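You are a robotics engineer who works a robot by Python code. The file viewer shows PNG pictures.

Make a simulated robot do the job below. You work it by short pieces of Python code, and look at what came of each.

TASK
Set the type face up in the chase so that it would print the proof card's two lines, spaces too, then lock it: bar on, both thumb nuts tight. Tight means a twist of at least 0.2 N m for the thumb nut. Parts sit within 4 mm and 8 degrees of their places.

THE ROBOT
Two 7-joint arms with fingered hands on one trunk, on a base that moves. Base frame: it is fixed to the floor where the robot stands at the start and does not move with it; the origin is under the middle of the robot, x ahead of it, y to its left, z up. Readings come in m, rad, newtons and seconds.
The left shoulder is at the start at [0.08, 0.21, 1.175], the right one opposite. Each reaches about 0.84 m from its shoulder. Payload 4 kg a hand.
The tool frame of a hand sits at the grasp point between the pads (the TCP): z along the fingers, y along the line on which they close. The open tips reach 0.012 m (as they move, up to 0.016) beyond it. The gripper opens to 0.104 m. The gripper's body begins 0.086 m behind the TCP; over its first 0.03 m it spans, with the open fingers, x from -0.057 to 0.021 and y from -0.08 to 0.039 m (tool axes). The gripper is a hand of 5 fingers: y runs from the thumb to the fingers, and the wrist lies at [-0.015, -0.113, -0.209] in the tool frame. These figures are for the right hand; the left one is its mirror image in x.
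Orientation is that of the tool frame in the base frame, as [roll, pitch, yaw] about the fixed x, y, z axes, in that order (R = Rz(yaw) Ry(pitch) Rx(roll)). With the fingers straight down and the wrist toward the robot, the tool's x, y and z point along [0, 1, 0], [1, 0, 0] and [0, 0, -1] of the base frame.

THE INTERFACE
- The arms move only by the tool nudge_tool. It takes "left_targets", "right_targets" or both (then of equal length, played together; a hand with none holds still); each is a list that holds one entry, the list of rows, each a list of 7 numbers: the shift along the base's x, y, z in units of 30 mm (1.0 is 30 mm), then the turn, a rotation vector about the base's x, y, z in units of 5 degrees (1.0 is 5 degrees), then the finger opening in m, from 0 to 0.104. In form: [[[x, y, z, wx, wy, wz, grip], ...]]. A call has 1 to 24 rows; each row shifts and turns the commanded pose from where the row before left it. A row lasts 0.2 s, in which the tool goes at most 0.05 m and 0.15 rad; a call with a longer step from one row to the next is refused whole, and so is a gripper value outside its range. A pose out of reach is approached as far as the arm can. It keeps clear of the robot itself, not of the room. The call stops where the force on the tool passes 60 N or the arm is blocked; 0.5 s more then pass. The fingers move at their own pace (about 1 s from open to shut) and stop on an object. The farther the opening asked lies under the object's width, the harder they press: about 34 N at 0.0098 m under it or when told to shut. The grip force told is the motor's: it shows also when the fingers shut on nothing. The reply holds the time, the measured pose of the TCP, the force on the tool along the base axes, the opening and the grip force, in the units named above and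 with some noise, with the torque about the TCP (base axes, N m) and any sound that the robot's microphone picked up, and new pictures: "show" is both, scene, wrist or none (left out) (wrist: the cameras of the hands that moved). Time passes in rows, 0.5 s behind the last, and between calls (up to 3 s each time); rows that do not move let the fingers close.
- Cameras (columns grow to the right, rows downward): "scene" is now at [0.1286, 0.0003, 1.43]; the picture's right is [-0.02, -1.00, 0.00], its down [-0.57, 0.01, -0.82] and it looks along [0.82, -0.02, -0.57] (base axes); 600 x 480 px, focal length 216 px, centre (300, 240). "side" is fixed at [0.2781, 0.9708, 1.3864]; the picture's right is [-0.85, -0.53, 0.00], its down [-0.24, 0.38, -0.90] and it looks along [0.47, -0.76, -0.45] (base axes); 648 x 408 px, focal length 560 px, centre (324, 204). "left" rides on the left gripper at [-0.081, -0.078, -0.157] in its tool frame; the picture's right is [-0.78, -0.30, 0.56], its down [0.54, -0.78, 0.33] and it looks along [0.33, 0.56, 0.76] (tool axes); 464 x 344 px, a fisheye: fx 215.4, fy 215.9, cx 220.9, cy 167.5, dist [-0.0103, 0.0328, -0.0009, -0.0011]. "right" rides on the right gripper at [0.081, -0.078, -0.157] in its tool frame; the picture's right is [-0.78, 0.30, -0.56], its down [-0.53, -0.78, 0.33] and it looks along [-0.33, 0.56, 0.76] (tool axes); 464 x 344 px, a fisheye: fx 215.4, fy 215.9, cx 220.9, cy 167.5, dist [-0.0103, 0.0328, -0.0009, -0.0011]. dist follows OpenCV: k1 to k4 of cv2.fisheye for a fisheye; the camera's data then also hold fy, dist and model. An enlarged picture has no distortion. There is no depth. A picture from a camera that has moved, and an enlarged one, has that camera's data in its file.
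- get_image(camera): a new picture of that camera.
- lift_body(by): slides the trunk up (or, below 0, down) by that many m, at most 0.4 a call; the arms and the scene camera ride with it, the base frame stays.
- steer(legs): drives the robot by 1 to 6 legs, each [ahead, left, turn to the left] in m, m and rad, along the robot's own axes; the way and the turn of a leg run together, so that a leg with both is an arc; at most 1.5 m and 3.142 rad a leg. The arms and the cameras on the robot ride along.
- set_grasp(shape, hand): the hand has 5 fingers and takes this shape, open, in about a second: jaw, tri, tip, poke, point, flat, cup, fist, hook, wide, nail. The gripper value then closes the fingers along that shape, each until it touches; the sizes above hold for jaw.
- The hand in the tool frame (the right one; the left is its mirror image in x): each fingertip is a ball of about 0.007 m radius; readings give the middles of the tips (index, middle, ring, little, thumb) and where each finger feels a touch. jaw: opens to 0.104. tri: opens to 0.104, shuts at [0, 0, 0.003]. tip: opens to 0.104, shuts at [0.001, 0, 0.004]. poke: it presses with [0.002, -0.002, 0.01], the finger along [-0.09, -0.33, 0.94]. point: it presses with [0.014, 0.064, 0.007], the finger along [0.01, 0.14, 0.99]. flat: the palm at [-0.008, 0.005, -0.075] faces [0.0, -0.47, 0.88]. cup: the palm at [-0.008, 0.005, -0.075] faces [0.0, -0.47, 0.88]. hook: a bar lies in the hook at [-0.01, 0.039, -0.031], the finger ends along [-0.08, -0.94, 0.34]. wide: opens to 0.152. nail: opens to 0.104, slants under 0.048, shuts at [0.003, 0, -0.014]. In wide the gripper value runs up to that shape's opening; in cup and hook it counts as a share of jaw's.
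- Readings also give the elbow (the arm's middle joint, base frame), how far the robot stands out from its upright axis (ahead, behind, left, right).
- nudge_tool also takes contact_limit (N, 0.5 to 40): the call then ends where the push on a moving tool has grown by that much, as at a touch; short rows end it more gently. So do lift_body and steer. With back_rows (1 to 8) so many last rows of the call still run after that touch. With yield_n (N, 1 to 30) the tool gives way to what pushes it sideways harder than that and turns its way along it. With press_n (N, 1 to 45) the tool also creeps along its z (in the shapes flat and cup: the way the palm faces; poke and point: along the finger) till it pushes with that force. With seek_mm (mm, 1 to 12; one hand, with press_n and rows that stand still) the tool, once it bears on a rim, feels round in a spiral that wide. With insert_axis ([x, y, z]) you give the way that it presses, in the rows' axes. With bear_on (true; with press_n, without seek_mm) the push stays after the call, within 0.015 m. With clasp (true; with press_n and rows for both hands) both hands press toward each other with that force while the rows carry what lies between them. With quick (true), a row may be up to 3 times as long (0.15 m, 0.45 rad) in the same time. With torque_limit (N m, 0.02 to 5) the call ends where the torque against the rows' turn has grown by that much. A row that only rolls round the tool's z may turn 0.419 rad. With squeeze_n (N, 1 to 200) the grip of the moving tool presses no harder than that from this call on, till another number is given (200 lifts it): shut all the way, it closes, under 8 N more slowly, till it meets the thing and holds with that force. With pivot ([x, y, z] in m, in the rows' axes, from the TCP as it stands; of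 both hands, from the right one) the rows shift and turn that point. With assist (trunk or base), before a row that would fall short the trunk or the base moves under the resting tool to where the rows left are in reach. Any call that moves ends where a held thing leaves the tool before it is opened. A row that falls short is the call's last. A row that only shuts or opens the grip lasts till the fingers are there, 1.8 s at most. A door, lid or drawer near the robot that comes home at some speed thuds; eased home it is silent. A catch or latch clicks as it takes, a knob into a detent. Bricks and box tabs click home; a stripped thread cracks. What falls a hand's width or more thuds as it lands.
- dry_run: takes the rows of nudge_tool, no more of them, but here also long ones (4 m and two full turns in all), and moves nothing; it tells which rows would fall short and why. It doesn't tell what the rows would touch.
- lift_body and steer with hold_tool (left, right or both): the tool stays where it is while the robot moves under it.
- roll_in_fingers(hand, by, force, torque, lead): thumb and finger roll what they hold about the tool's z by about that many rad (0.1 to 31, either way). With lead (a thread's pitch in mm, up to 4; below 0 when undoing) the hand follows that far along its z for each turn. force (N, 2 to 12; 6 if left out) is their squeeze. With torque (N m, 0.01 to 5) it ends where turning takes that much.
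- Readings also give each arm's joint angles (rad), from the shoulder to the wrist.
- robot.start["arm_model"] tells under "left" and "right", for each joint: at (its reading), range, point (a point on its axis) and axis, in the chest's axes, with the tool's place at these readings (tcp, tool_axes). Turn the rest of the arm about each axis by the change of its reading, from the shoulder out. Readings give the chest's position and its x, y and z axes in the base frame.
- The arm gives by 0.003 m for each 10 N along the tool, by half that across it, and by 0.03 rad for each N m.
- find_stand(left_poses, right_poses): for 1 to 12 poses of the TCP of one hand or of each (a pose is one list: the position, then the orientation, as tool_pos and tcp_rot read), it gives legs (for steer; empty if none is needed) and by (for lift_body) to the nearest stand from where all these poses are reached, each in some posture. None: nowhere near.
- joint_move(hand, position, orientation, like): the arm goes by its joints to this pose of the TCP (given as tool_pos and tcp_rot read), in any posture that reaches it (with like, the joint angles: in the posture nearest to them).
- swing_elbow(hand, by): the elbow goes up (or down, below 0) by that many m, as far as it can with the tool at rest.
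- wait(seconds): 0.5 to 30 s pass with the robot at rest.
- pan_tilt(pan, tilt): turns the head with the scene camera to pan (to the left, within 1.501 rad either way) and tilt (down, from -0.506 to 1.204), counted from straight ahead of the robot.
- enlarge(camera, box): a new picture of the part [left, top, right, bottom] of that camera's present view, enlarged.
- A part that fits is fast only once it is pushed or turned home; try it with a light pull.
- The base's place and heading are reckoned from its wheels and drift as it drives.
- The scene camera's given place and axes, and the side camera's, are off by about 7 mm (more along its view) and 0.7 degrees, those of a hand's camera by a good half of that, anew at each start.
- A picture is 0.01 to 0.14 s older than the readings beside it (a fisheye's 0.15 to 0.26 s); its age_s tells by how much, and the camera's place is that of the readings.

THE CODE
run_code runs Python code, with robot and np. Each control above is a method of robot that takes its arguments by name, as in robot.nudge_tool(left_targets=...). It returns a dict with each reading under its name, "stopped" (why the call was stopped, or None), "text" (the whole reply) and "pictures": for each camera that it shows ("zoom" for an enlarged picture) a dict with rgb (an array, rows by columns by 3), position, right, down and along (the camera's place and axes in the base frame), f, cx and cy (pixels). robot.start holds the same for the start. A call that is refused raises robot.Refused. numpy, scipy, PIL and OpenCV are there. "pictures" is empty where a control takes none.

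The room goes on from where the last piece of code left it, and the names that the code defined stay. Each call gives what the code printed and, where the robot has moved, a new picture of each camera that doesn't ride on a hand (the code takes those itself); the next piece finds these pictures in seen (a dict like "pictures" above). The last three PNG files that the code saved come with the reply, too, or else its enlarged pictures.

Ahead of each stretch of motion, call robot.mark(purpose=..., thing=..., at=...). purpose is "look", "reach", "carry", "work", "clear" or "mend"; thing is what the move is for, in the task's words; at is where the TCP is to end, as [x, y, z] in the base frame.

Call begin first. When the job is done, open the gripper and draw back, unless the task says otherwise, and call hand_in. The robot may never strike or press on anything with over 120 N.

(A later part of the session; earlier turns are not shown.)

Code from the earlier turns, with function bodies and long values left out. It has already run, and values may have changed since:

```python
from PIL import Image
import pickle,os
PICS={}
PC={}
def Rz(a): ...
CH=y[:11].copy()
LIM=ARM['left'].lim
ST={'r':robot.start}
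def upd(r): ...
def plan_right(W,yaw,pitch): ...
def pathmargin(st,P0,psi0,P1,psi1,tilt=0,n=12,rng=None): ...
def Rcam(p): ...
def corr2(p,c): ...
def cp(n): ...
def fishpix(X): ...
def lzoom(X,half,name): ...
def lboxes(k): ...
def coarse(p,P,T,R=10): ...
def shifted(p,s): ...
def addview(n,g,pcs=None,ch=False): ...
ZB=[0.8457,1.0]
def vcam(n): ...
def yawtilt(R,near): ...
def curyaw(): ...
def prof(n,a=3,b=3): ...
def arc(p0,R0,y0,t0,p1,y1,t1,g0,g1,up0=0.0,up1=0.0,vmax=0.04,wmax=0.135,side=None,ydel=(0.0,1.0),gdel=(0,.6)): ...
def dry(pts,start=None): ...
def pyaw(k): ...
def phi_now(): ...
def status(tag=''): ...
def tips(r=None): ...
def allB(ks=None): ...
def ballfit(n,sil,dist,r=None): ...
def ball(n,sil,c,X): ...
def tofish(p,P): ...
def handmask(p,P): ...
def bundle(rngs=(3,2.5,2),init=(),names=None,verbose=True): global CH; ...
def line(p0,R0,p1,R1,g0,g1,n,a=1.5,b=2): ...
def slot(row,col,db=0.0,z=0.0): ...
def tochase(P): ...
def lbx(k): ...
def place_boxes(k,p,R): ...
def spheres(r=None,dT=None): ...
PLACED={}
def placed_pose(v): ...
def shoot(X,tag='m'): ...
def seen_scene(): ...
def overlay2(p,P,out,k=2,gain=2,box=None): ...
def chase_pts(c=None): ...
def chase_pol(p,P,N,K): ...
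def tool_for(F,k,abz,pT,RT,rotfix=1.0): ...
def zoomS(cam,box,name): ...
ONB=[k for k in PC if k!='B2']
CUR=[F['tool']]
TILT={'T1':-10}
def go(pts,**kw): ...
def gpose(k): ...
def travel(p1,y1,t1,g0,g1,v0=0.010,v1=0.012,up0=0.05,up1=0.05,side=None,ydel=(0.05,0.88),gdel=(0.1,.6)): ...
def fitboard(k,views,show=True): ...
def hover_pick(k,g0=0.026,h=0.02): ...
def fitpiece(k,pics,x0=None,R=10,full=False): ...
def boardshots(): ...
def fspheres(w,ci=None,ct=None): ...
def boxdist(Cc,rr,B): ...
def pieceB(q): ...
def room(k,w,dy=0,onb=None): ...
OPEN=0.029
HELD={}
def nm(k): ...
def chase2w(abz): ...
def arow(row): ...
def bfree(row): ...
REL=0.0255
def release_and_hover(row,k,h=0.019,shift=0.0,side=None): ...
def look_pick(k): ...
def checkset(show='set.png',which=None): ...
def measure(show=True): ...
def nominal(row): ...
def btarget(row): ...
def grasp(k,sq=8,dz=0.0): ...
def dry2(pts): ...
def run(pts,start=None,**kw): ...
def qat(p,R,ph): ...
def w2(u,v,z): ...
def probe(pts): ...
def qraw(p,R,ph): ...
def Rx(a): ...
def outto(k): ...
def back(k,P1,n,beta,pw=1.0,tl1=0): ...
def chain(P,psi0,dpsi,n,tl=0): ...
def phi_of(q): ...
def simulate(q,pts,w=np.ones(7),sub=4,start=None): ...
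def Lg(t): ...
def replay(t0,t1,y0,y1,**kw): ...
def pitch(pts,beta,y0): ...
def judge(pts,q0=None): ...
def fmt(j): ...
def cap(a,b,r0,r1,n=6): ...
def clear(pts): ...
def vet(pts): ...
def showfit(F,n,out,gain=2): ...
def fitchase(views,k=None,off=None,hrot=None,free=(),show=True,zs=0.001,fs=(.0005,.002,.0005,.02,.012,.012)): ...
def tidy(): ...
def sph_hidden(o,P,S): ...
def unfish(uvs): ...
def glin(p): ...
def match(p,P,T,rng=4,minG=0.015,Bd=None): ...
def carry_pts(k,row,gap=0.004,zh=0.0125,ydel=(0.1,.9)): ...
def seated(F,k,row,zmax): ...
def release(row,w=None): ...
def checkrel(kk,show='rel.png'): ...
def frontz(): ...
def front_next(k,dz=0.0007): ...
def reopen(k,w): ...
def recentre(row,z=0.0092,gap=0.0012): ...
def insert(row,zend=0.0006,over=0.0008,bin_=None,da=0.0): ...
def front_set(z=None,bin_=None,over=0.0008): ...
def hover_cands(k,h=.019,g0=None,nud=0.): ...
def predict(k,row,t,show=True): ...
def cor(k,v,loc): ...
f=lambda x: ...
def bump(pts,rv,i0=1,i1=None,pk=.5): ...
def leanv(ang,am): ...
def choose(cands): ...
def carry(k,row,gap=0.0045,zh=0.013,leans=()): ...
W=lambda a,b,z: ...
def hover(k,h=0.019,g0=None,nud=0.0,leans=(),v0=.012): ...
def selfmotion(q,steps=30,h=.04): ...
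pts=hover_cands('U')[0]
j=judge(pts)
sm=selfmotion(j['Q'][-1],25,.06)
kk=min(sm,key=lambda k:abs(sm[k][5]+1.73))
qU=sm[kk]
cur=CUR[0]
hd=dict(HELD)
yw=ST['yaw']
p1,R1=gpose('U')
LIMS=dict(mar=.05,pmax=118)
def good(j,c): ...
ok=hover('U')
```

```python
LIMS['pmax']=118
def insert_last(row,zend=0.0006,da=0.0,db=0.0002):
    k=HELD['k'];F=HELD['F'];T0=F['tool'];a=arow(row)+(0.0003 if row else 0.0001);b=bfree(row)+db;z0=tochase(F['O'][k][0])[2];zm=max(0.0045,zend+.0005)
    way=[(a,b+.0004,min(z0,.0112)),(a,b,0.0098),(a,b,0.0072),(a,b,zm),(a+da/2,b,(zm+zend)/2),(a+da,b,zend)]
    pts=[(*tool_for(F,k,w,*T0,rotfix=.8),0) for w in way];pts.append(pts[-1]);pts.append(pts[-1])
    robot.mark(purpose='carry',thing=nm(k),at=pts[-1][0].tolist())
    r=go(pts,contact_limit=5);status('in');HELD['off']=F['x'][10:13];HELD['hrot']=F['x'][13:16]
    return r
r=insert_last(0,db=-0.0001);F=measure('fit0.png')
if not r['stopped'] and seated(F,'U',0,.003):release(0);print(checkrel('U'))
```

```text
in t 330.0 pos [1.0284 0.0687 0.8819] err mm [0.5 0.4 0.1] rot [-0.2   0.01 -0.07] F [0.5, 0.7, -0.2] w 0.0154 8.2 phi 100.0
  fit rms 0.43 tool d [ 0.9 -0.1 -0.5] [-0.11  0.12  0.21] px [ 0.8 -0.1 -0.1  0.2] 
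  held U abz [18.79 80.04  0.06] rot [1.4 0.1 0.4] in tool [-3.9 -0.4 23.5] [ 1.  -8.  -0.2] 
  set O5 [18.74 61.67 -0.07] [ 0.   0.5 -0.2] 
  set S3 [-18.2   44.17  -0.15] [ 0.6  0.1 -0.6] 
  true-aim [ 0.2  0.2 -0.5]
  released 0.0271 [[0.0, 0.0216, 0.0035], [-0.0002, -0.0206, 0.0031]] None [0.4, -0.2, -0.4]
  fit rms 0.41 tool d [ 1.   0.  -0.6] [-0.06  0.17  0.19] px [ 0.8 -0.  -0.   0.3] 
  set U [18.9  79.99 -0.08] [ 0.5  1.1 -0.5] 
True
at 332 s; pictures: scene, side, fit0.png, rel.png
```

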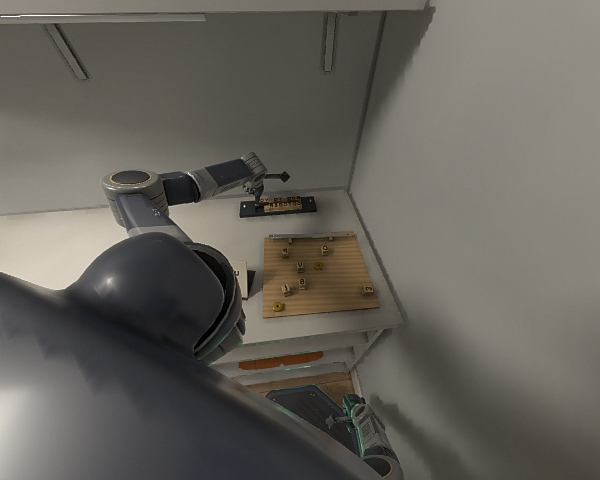

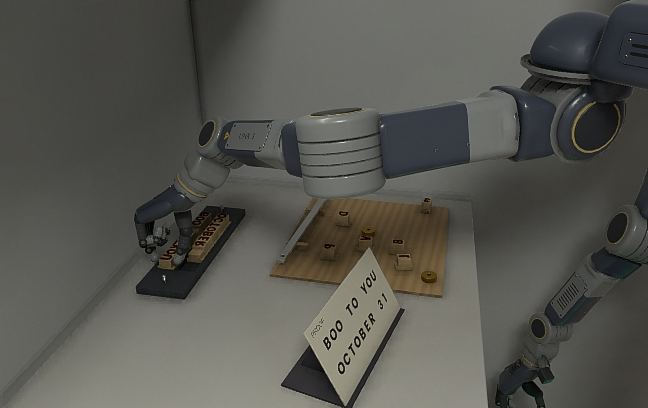

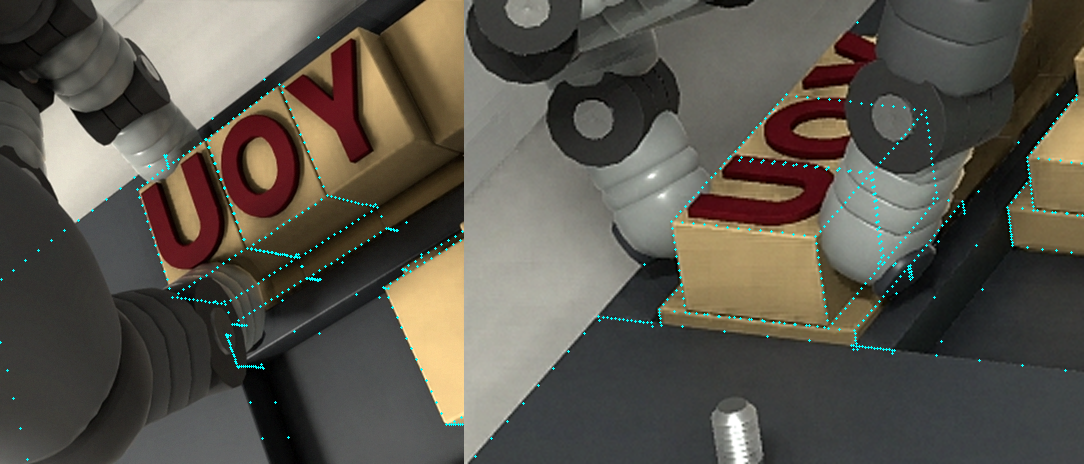

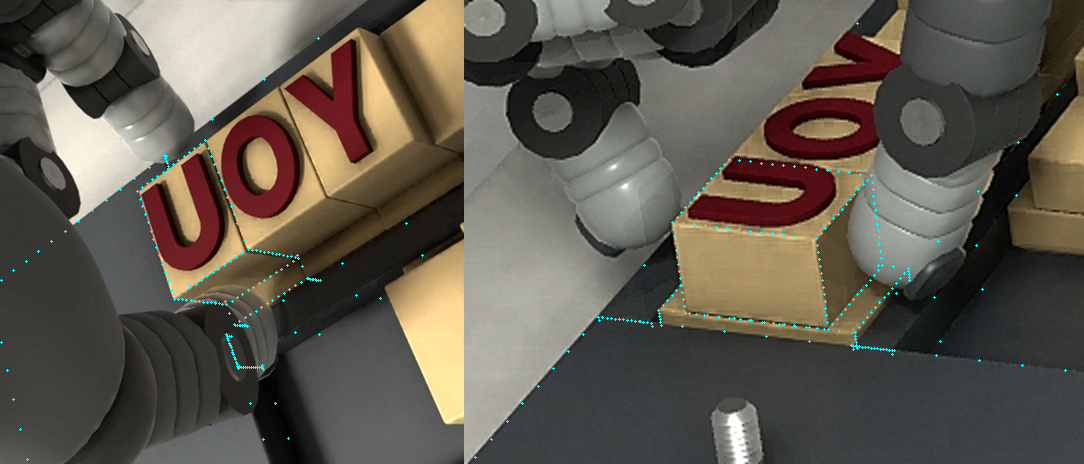

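```python
predict('3',1,0)
ok=hover('3',leans=((110,12),));print(ok);checkset(which=['O5'])
```

```text
3 tilt 0 hover True phi 92..100 end 92 q6 0.73 ez 1.14 dq 0.13 mar 0.41 [0.158 0.027 0.019]
     carry True phi 92..97 end 97 q6 0.73 ez 1.14 dq 0.11 mar 0.38 [0.153 0.027 0.054]
     carry True phi 92..94 end 92 q6 0.73 ez 1.14 dq 0.14 mar 0.44 [0.152 0.027 0.054]
  path 0 phi 92..100 end 92 q6 0.73 ez 1.14 dq 0.13 mar 0.41 [0.158 0.027 0.019] 
hover 3 t 336.1 pos [ 0.6075 -0.2498  0.8988] err mm [1.5 0.  0.8] rot [0.09 0.02 0.05] F [0.4, -0.6, 0.3] w 0.0293 0.0 phi 96.00000000000001
  board fit rms 0.53 194 cam d [ 0.1  0.9 -0.4] [-0.01 -0.02  0.04] true-aim [-0.4  0.9  0.9] [0.01 0.05 0.01]
  piece 3 moved mm [-0. -0.] -0.6 rms 0.47 126
True
at 336 s; pictures: scene, side, board.png, set.png
```

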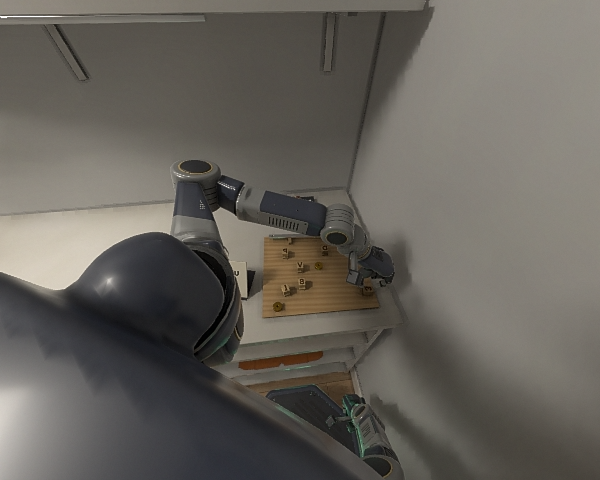

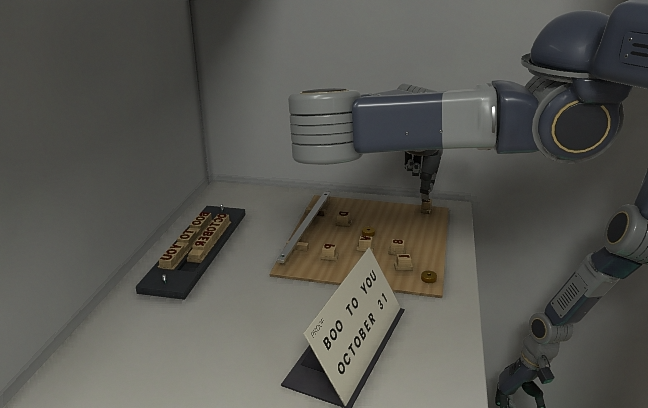

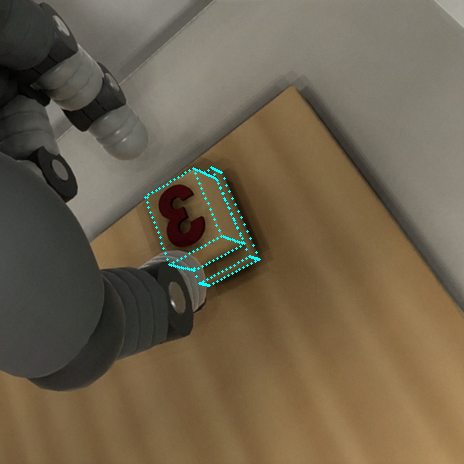

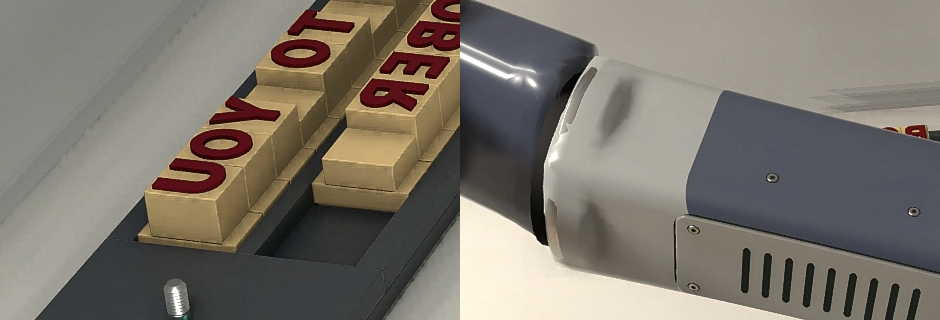

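```python
if grasp('3',dz=0.0008):
    F=carry('3',1,gap=0.005,zh=0.0138)
print(ST['r']['left_fingertips'])
```

```text
tips [[0.0001, 0.0211, 0.0044], [0.0, -0.023, 0.0038]]
grasp t 338.3 pos [ 0.6064 -0.249   0.8811] err mm [ 0.3 -0.2  1.3] rot [0.09 0.02 0.05] F [0.5, 0.7, 0.0] w 0.0205 7.8 phi 92.0
  touch [[-0.0003, 0.0134, 0.0027], None, None, None, [0.0002, -0.0088, 0.0028]]
  off [-0.5  1.8 23.2]
  path 0 phi 93..98 end 97 q6 0.74 ez 1.15 dq 0.11 mar 0.37 [0.153 0.027 0.057] 
carried t 343.0 pos [0.9906 0.0548 0.8947] err mm [ 1.5 -0.5  0.3] rot [ 0.44  0.13 -0.14] F [0.4, -0.1, 0.2] w 0.021 8.2 phi 100.0
  fit rms 0.47 tool d [ 1.5 -0.1  0.9] [ 0.   -0.22  0.22] px [ 0.7 -0.2  0.1  0.2] 
  held 3 abz [-17.69  67.3   12.  ] rot [-0.4  1.1 -1.5] in tool [ 0.3  1.4 25.7] [ 1.4 -0.8  1.4] 
  set U [18.76 79.96  0.09] [ 0.1  0.  -0.6] 
  set S3 [-18.3   44.28  -0.25] [-0.3  0.1 -0.2] 
  true-aim [ 1.  -0.4  0.6]
[[-0.0013, 0.0166, 0.0029], [0.0092, -0.0021, -0.0589], [0.025, -0.0039, -0.0657], [0.0371, -0.006, -0.0705], [0.001, -0.0153, 0.003]]
at 343 s; pictures: scene, side, fit.png
```

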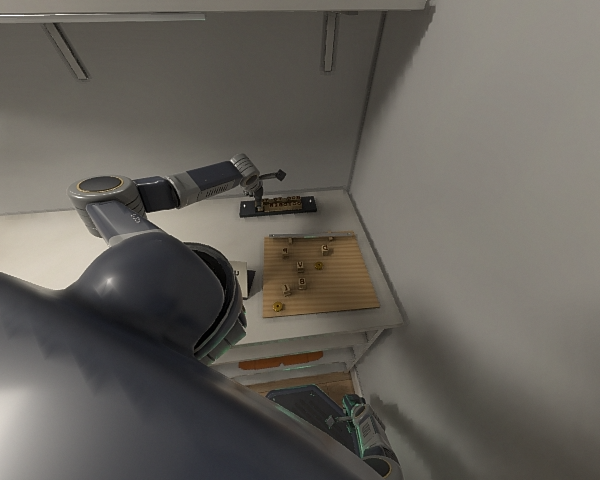

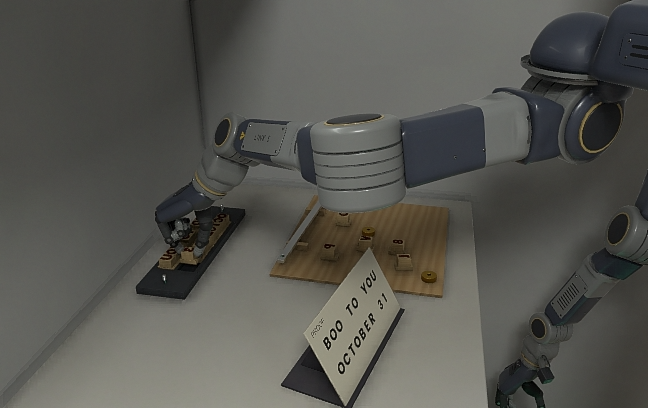

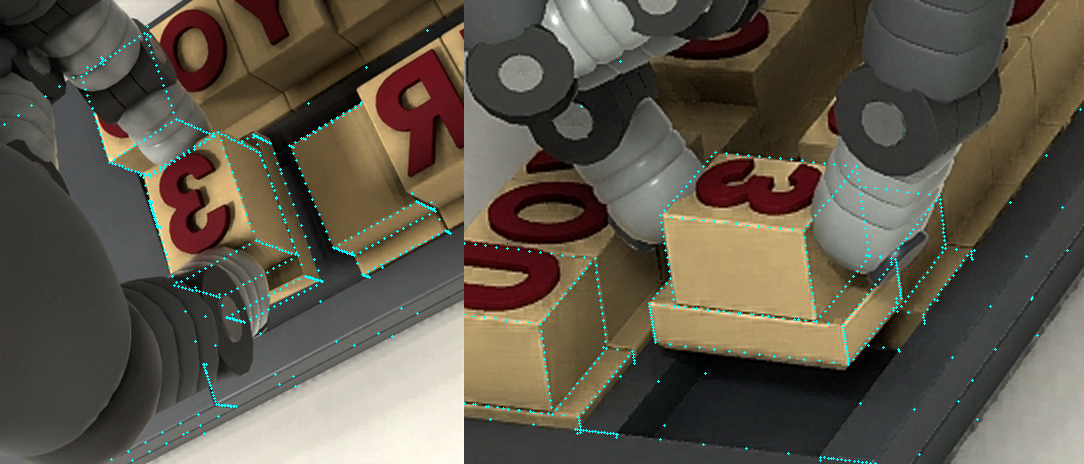

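```python
ok=front_set(z=0.0040,over=0.001);print(ok)
```

```text
in t 344.6 pos [0.9894 0.0493 0.8865] err mm [ 0.1  0.9 -0.5] rot [-0.48  0.05  0.1 ] F [-0.2, 2.2, 0.4] w 0.0211 7.9 phi 100.0
  fit rms 0.43 tool d [-0.8 -0.9  0.2] [-0.09 -0.17  0.07] px [ 0.5 -0.3  0.1  0.1] 
  held 3 abz [-18.39  62.47   5.03] rot [ 3.7 -0.   0.2] in tool [ 1.3  2.2 24.5] [1.  3.5 1. ] 
  set U [18.72 79.95 -0.03] [-0.1  0.4 -0.6] 
  set S3 [-18.44  43.67  -0.05] [0.7 0.4 0.1] 
  true-aim [-0.8  0.5 -0.2]
  released 0.025 [[-0.0011, 0.0188, 0.0039], [0.0, -0.0164, 0.003]] None [-0.2, -0.1, 0.2]
  fit rms 0.43 tool d [ 1.4 -1.2 -0.7] [-0.15 -0.12 -0.  ] px [ 0.6 -0.3  0.   0.1] 
  set 3 [-18.89  63.52  -1.87] [ 4.9 -0.3  2.8] 
False
at 346 s; pictures: scene, side, fit0.png, rel.png
```

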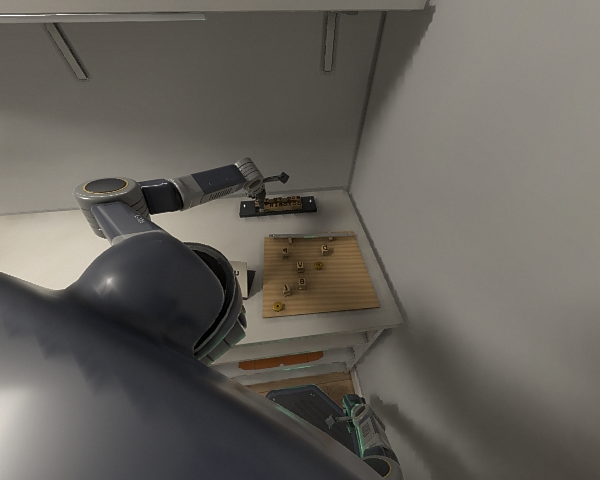

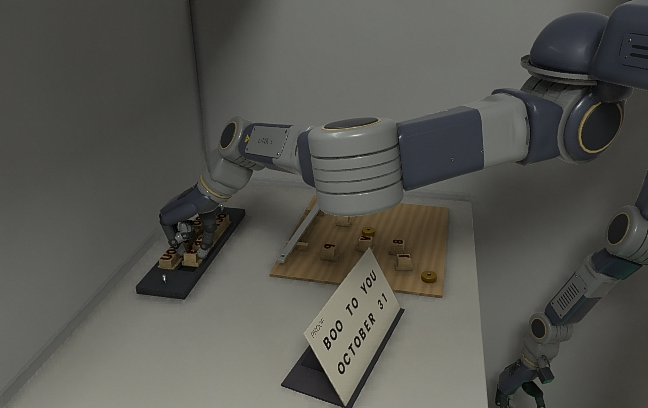

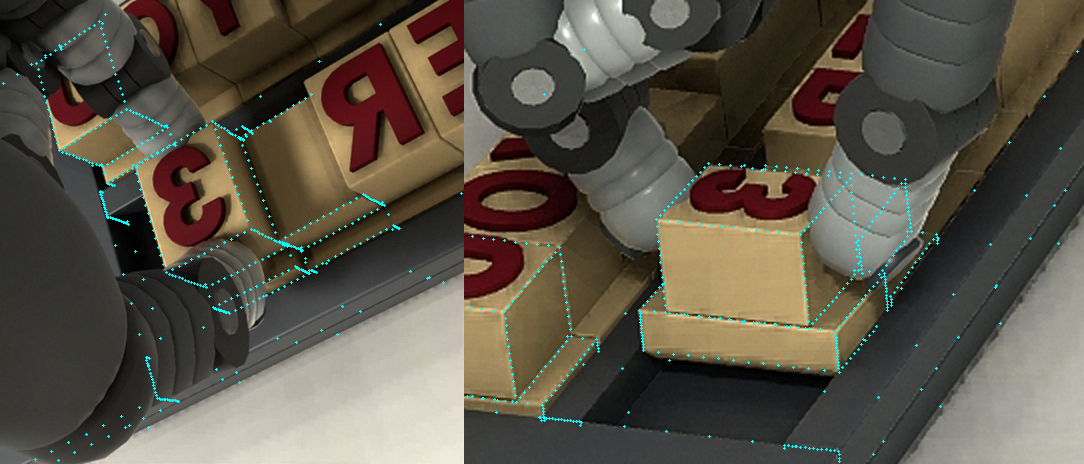

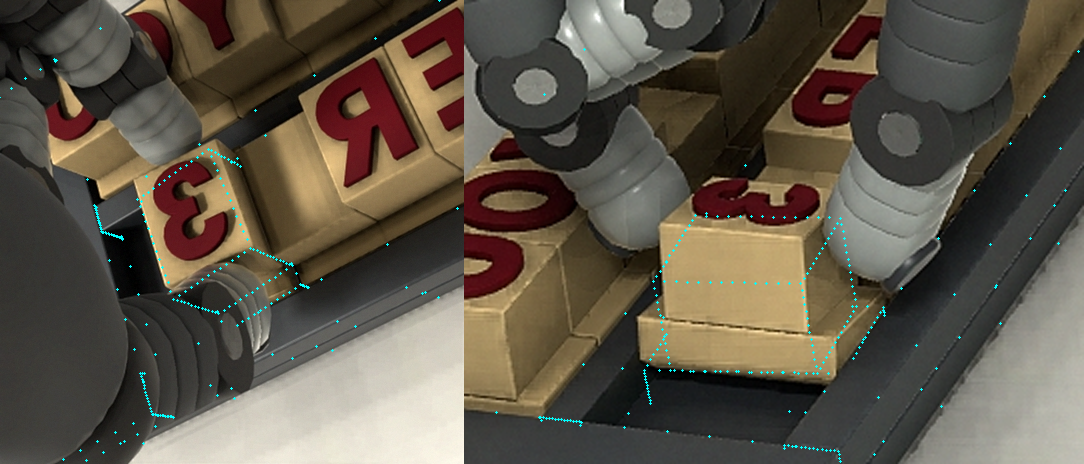

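```python
vs=shoot(CUR[0][0]-[0,0,.012])
for init in([-.0184,.0635,.004,0.0,.1,-.03],[-.0184,.0635,.005,0.03,.15,-.05]):
    PLACED['3']=np.array(init);F=fitchase(vs,None,free=['3'],show='rel.png',fs=(.001,.003,.003,.06,.15,.1))
    F=fitchase(vs,None,free=['3'],show='rel.png',fs=(.001,.003,.003,.06,.15,.1))
for n in vs:os.remove(n+'.png')
im=np.clip(PICS['sd_m']['rgb']*1.7,0,255).astype(np.uint8);Image.fromarray(im).resize((1296,816),Image.LANCZOS).save('v.png')
im=np.clip(PICS['l_m0']['rgb']*1.7,0,255).astype(np.uint8);Image.fromarray(im).resize((928,928),Image.LANCZOS).save('v2.png')
```

```text
fit rms 0.41 tool d [ 1.4 -1.2 -0.7] [-0.08 -0.13  0.04] px [ 0.7 -0.4 -0.   0.1] 
  set 3 [-18.45  64.14   3.65] [0.4 9.  0.4] 
  fit rms 0.41 tool d [ 1.4 -1.2 -0.7] [-0.08 -0.14  0.04] px [ 0.7 -0.3 -0.   0.1] 
  set 3 [-18.47  64.14   3.65] [0.4 9.  0.4] 
  fit rms 0.41 tool d [ 1.4 -1.2 -0.7] [-0.08 -0.13  0.04] px [ 0.7 -0.3 -0.   0.1] 
  set 3 [-18.45  64.12   3.66] [0.4 9.  0.4] 
  fit rms 0.41 tool d [ 1.4 -1.2 -0.7] [-0.08 -0.13  0.04] px [ 0.7 -0.3 -0.   0.1] 
  set 3 [-18.47  64.14   3.65] [0.4 9.  0.4]
at 346 s; pictures: rel.png, v.png, v2.png
```

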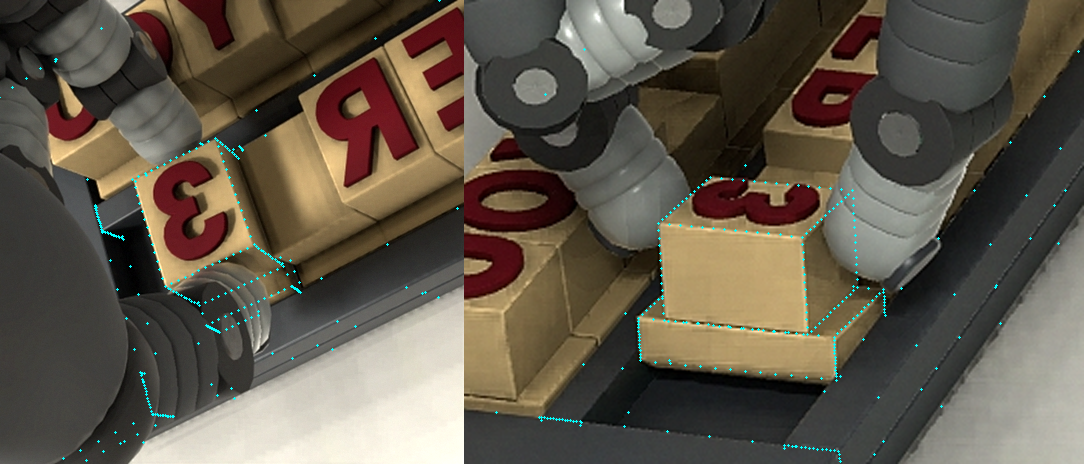

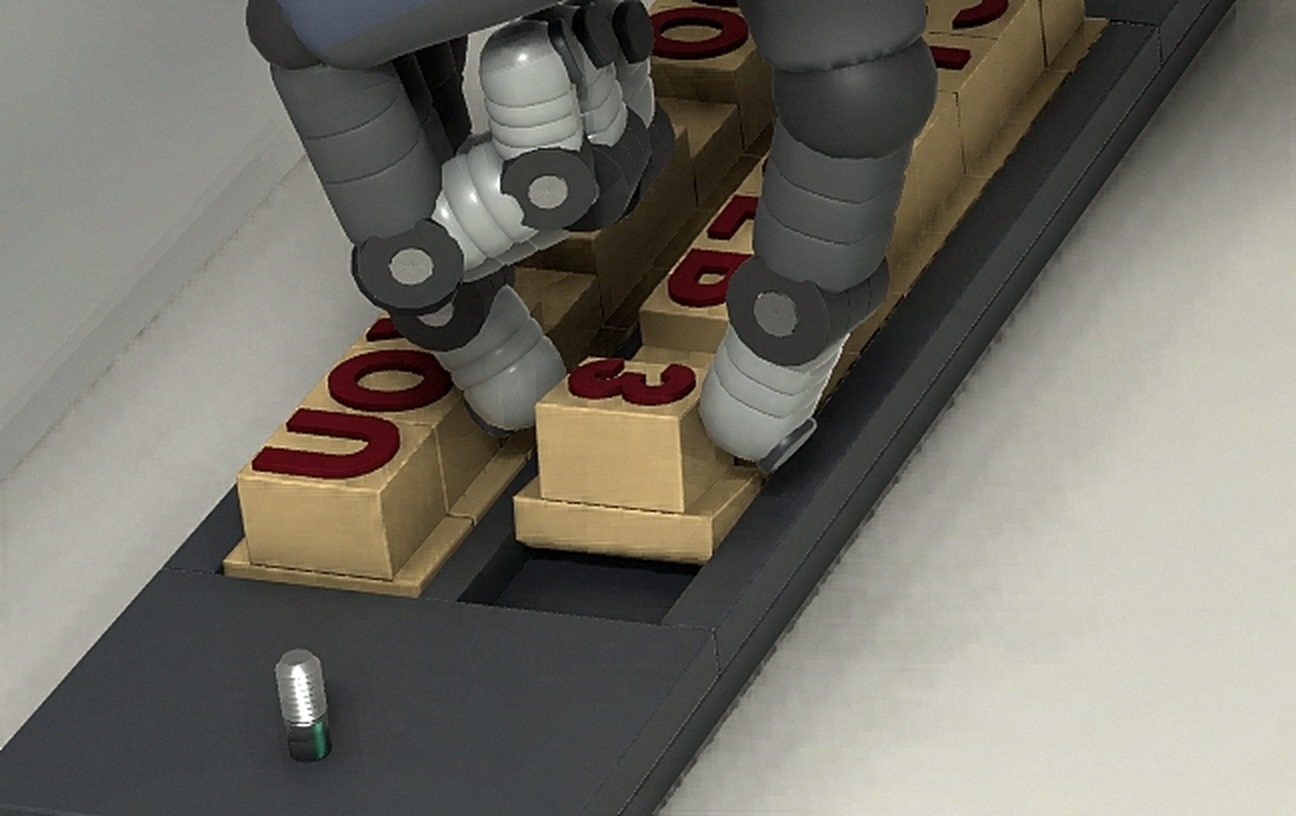

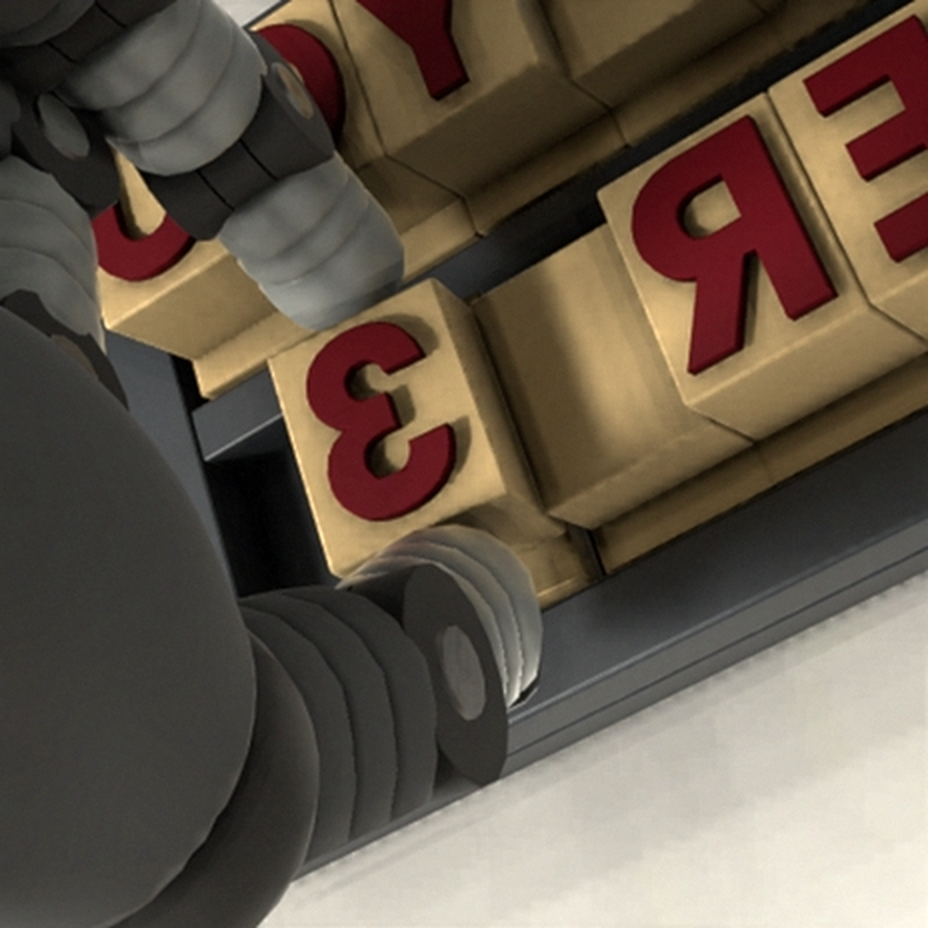

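```python
p0,R0=CUR[0];p1=p0+Rz(CH[2])@np.array([-0.0007,0,0.0003])
robot.mark(purpose='mend',thing='type 3',at=p1.tolist())
r=go([(p1,R0,0.0287),(p1,R0,0.0287),(p1,R0,0.0287)]);print(r['left_gripper_width'],np.array(r['left_fingertips'])[[0,4]].tolist(),r.get('left_touch'),r['left_wrist_force'])
PLACED['3']=np.array([-.0184,.0638,0,0,0,0.]);print(checkrel('3'))
```

```text
0.0314 [[0.0004, 0.0211, 0.0035], [0.0003, -0.0219, 0.0033]] None [-0.1, 0.4, -0.4]
  fit rms 0.39 tool d [ 0.7 -0.5 -0.9] [-0.12 -0.02  0.2 ] px [ 0.7 -0.4  0.1  0.1] 
  set 3 [-18.27  63.36  -0.05] [ 0.1  0.3 -0.3] 
True
at 347 s; pictures: scene, side, rel.png
```

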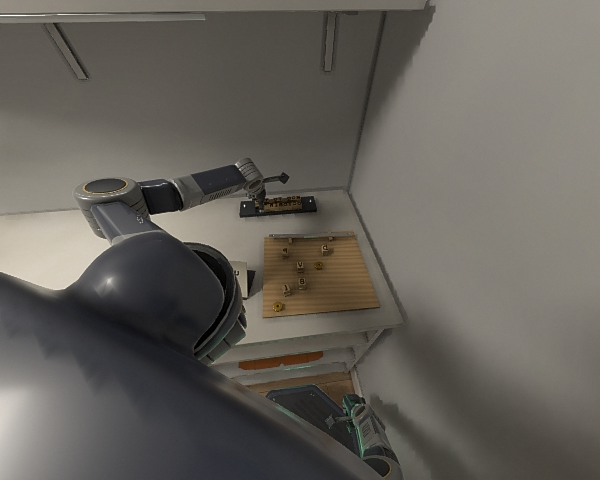

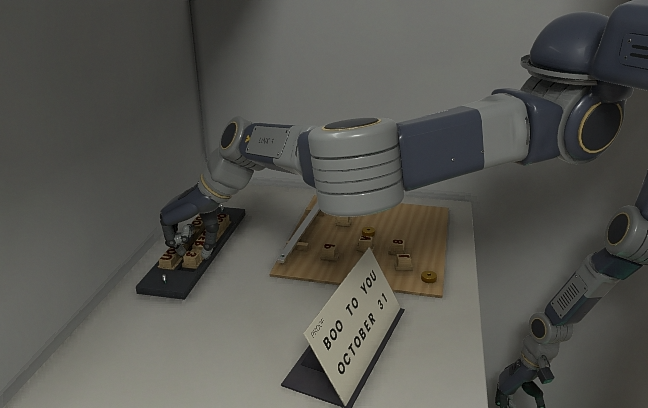

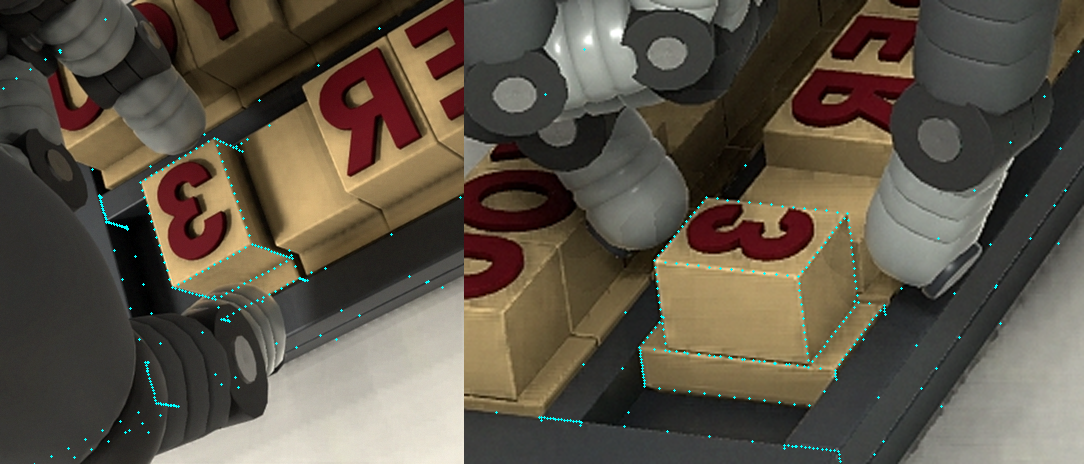

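```python
print(OPEN,REL);OPEN0=OPEN;OPEN=0.0287;predict('1',1,0)
ok=hover('1',g0=0.0287,nud=-0.0005);print(ok);checkset(which=['O5'])
```

```text
0.029 0.0255
1 tilt 0 hover True phi 81..98 end 82 q6 0.81 ez 1.10 dq 0.20 mar 0.18 [0.06  0.24  0.058]
     carry True phi 81..99 end 99 q6 0.81 ez 1.10 dq 0.20 mar 0.10 [0.06  0.24  0.054]
     carry False phi 55..82 end 57 q6 1.19 ez 1.01 dq 0.23 mar 0.03 [0.047 0.24  0.054]
  path 0 phi 81..98 end 82 q6 0.81 ez 1.10 dq 0.20 mar 0.18 [0.06  0.24  0.059] 
hover 1 t 353.8 pos [ 0.6319 -0.0182  0.8969] err mm [-0.8  1.1 -1.1] rot [ 0.42 -0.09 -0.  ] F [0.7, 0.3, -0.1] w 0.0309 0.0 phi 84.0
  board fit rms 0.67 354 cam d [ 1.7  0.9 -0.7] [0.01 0.01 0.15] true-aim [-0.8  1.6 -0.8] [ 0.39 -0.11  0.19]
  piece 1 moved mm [-0.1  0. ] -1.2 rms 0.63 125
True
at 354 s; pictures: scene, side, board.png, set.png
```

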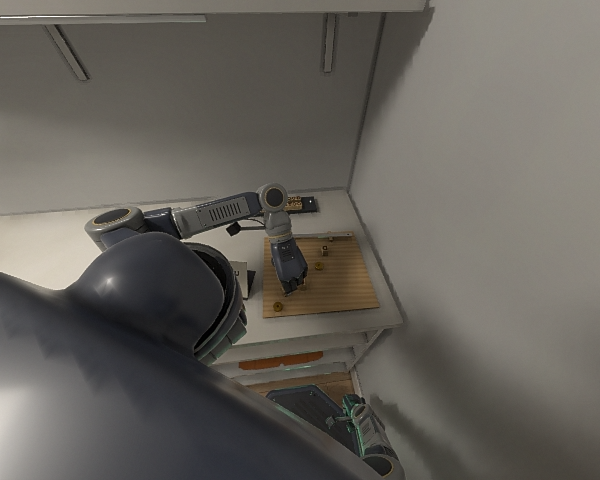

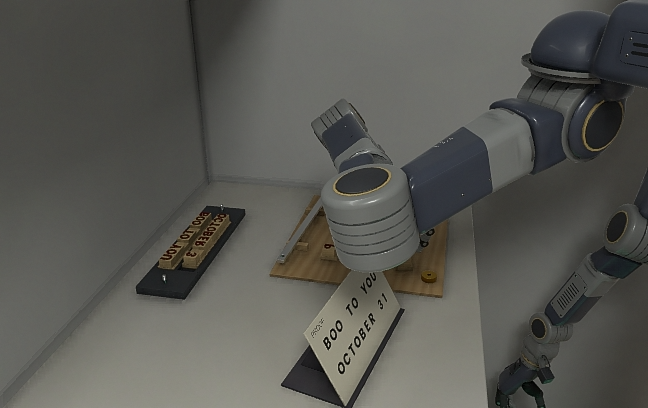

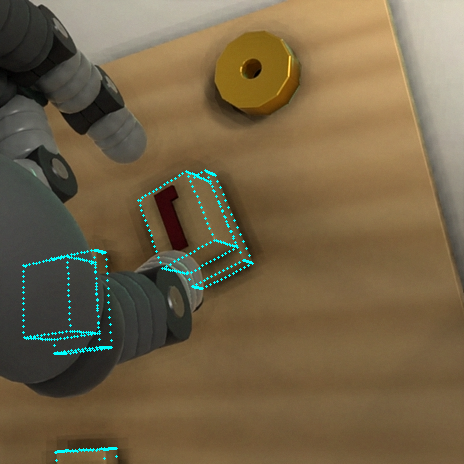

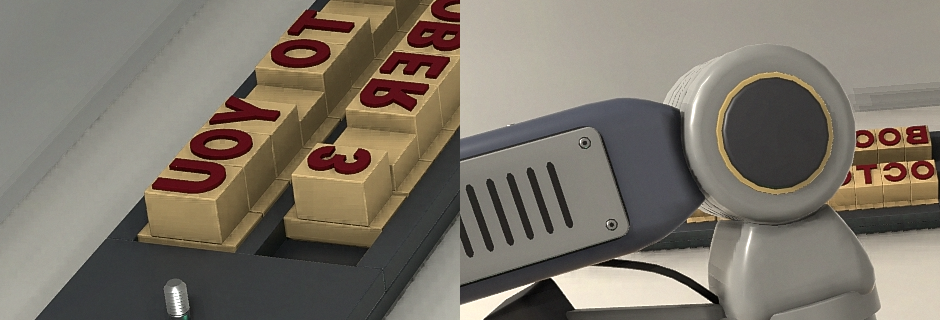

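```python
def truecam(n,T):
    p=cp(n);pT,RT=PICS[n]['tool'];D=T[1]@RT.T;q=dict(p);q['position']=T[0]+D@(p['position']-pT)
    for a in('right','down','along'):q[a]=D@p[a]
    return q
NUTV={}
N0={'n1':w2(0.587,0.008,0.862),'n2':w2(0.709,-0.127,0.862)}
for n in N0:
    try:
        lzoom(N0[n],20,'l_'+n+'a');NUTV[n+'a']=truecam('l_'+n+'a',CUR[0])
    except Exception as e:print(n,e)
ok=grasp('1',dz=0.0003)
for yd in((0.15,.97),(0.1,.9),(0.08,.8)):
    p2=carry_pts('1',1,.004,.0138,ydel=yd)[0]
    for l in[(0,0)]+[(a,12) for a in range(0,360,60)]:
        p3=bump(p2,leanv(*l));j2=judge(p3);Q=j2['Q'];m=np.minimum(Q-LIM[:,0],LIM[:,1]-Q).min(0);print(yd,l,fmt(j2),clear(p3[::2]+p3[-1:]),m.argmin()+1)
```

```text
tips [[0.0004, 0.0211, 0.0035], [0.0003, -0.0219, 0.0033]]
grasp t 356.2 pos [ 0.6329 -0.0208  0.8811] err mm [-0.  -1.7  1.8] rot [-0.18 -0.24  0.11] F [-0.1, -0.9, -0.8] w 0.0214 7.9 phi 84.0
  touch [[-0.0001, 0.0108, 0.0032], None, None, None, [0.0007, -0.011, 0.0019]]
  off [-0.5 -0.2 22.7]
(0.15, 0.97) (0, 0) phi 81..101 end 101 q6 0.79 ez 1.10 dq 0.21 mar 0.18 [0.068 0.241 0.055] 1
(0.15, 0.97) (0, 12) phi 81..93 end 93 q6 0.87 ez 1.10 dq 0.17 mar 0.23 [0.068 0.241 0.055] 1
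(0.15, 0.97) (60, 12) phi 81..105 end 105 q6 0.81 ez 1.10 dq 0.20 mar 0.30 [0.069 0.241 0.055] 1
(0.15, 0.97) (120, 12) phi 81..113 end 113 q6 0.73 ez 1.10 dq 0.24 mar 0.27 [0.068 0.241 0.055] 1
(0.15, 0.97) (180, 12) phi 76..111 end 111 q6 0.70 ez 1.10 dq 0.25 mar 0.15 [0.068 0.241 0.055] 1
(0.15, 0.97) (240, 12) phi 74..98 end 98 q6 0.74 ez 1.09 dq 0.23 mar 0.05 [0.068 0.241 0.055] 1
(0.15, 0.97) (300, 12) phi 80..87 end 87 q6 0.83 ez 1.10 dq 0.18 mar 0.09 [0.068 0.241 0.055] 1
(0.1, 0.9) (0, 0) phi 80..97 end 97 q6 0.82 ez 1.10 dq 0.19 mar 0.11 [0.061 0.241 0.055] 1
(0.1, 0.9) (0, 12) phi 81..91 end 90 q6 0.91 ez 1.10 dq 0.16 mar 0.17 [0.061 0.241 0.055] 1
(0.1, 0.9) (60, 12) phi 81..102 end 102 q6 0.84 ez 1.10 dq 0.19 mar 0.25 [0.061 0.241 0.055] 1
(0.1, 0.9) (120, 12) phi 80..110 end 110 q6 0.76 ez 1.10 dq 0.22 mar 0.20 [0.061 0.241 0.055] 1
(0.1, 0.9) (180, 12) phi 76..107 end 107 q6 0.72 ez 1.10 dq 0.24 mar 0.07 [0.06  0.241 0.055] 1
(0.1, 0.9) (240, 12) phi 53..81 end 61 q6 1.14 ez 1.01 dq 0.18 mar 0.03 [0.06  0.241 0.055] 1
(0.1, 0.9) (300, 12) phi 70..81 end 71 q6 1.01 ez 1.07 dq 0.16 mar 0.03 [0.06  0.241 0.055] 1
(0.08, 0.8) (0, 0) phi 80..93 end 93 q6 0.86 ez 1.10 dq 0.20 mar 0.04 [0.054 0.241 0.055] 1
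(0.08, 0.8) (0, 12) phi 81..90 end 86 q6 0.96 ez 1.10 dq 0.16 mar 0.12 [0.055 0.241 0.055] 1
(0.08, 0.8) (60, 12) phi 81..100 end 99 q6 0.88 ez 1.10 dq 0.18 mar 0.19 [0.056 0.241 0.055] 1
(0.08, 0.8) (120, 12) phi 80..107 end 106 q6 0.79 ez 1.10 dq 0.22 mar 0.12 [0.055 0.241 0.055] 1
(0.08, 0.8) (180, 12) phi 55..81 end 66 q6 1.17 ez 1.02 dq 0.17 mar 0.03 [0.053 0.241 0.055] 1
(0.08, 0.8) (240, 12) phi 37..81 end 45 q6 1.30 ez 0.95 dq 0.28 mar 0.03 [0.052 0.241 0.055] 1
(0.08, 0.8) (300, 12) phi 47..81 end 49 q6 1.16 ez 0.98 dq 0.28 mar 0.03 [0.053 0.241 0.055] 1
at 356 s; pictures: scene, side, l_n1a.png, l_n2a.png
```

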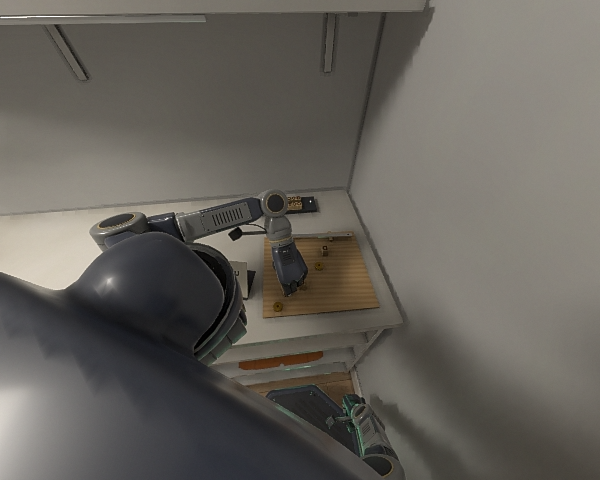

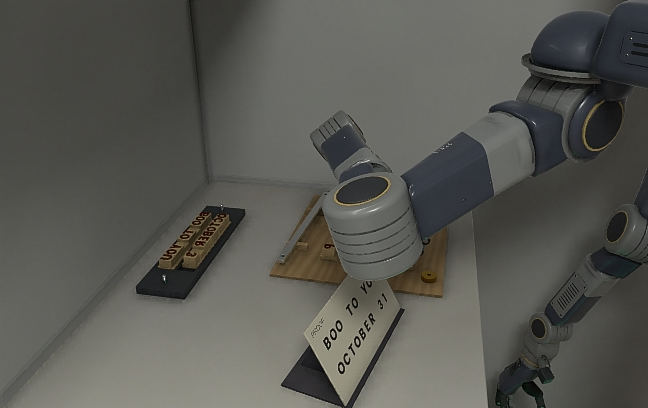

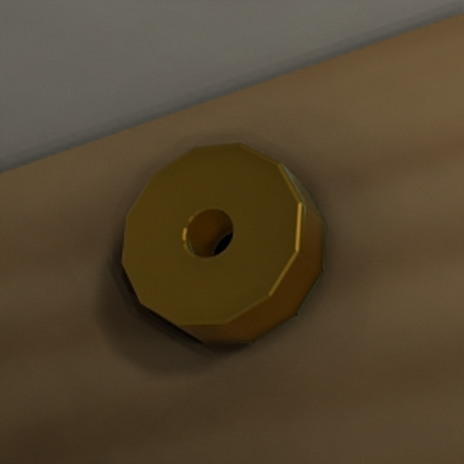

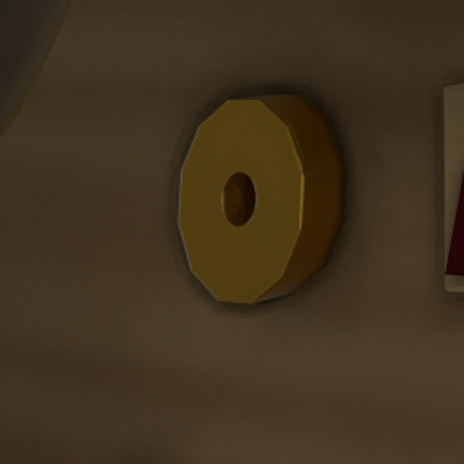

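```python
OPEN=OPEN0
def carry_with(k,pts,at):
    ok,d=vet(pts);print(ok,d)
    if not ok:return None
    robot.mark(purpose='carry',thing=nm(k),at=at.tolist());r=go(pts);status('carried')
    if k in ONB:ONB.remove(k)
    if r['stopped'] or r['left_gripper_width']<.012:return None
    tidy();return measure()
p2,at=carry_pts('1',1,.0038,.0140,ydel=(0.15,.97))
F=carry_with('1',bump(p2,leanv(45,14)),at)
```

```text
True phi 81..102 end 102 q6 0.83 ez 1.10 dq 0.19 mar 0.31 [0.067 0.241 0.055]
carried t 362.9 pos [0.9909 0.0736 0.8948] err mm [-0.1 -0.3  0.7] rot [ 0.3   0.01 -0.25] F [-0.5, -0.9, 0.6] w 0.0213 7.8 phi 108.0
  fit rms 0.41 tool d [ 0.2 -0.6 -0.2] [-0.05 -0.28  0.16] px [ 0.3 -0.1  0.2  0.2] 
  held 1 abz [-18.4   83.18  12.85] rot [-0.2  0.7  0. ] in tool [-1.2 -0.1 24.6] [ 1.  -0.5 -0.1] 
  set U [18.77 79.78 -0.07] [ 0.1  0.5 -0.4] 
  set 3 [-18.31  63.1   -0.04] [ 0.  -0.2  0.1] 
  true-aim [ 0.2 -1.4  0.8]
at 363 s; pictures: scene, side, fit.png
```

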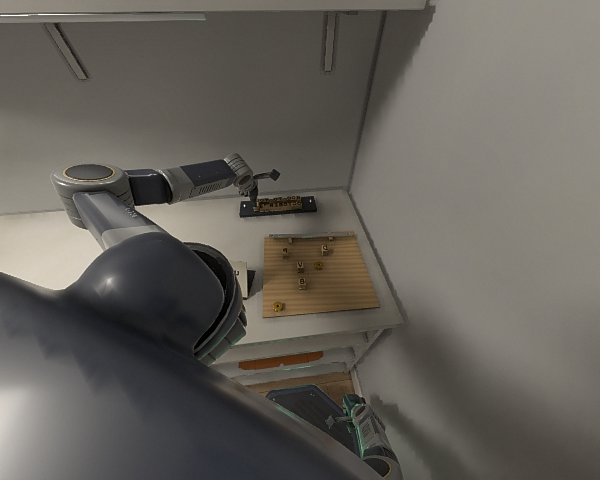

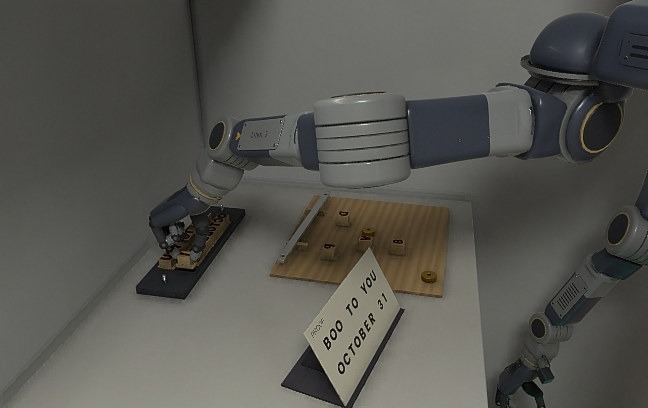

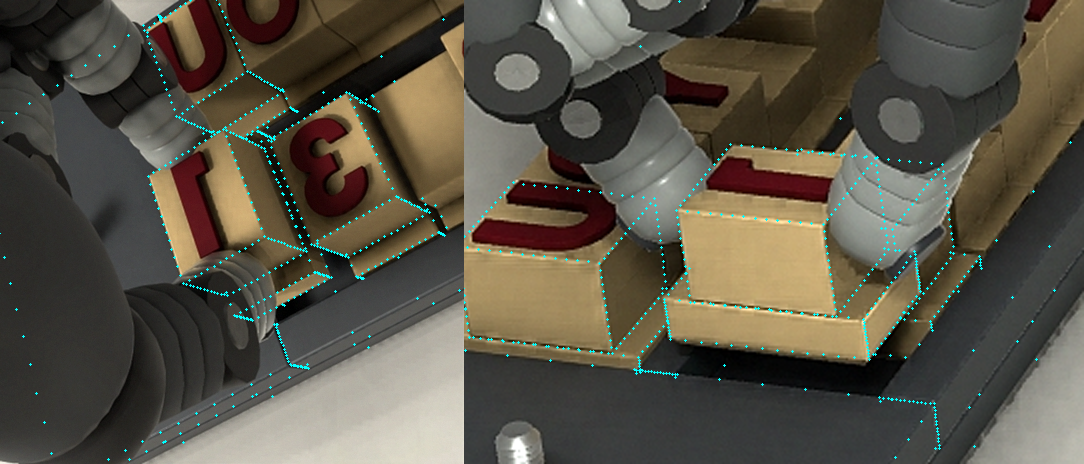

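```python
r=insert_last(1,zend=0.0045,da=-0.0007,db=-0.0009);F=measure('fit0.png');print(r['stopped'],seated(F,'1',1,.0058),r['left_fingertips'])
```

```text
in t 364.7 pos [0.9908 0.069  0.8857] err mm [ 0.7 -0.2 -0.8] rot [-0.38  0.32 -0.09] F [0.9, -0.1, 0.4] w 0.0213 7.9 phi 108.0
  fit rms 0.41 tool d [ 0.2 -2.   1.1] [-0.03 -0.11  0.12] px [ 0.3  0.2 -0.1  0.1] 
  held 1 abz [-18.62  79.9    4.45] rot [-0.2 -0.2  0.2] in tool [-1.2  0.3 24.5] [ 0.3 -0.4 -0.3] 
  set U [18.72 79.72  0.03] [ 0.1  0.5 -0.2] 
  set 3 [-18.17  61.68  -0.02] [ 0.2 -0.6 -0.5] 
  true-aim [-0.1 -0.2 -0.2]
None True [[0.0002, 0.0146, 0.003], [0.0082, -0.0022, -0.0586], [0.0246, -0.0049, -0.0663], [0.0371, -0.0046, -0.0714], [-0.0002, -0.0167, 0.0017]]
at 365 s; pictures: scene, side, fit0.png
```

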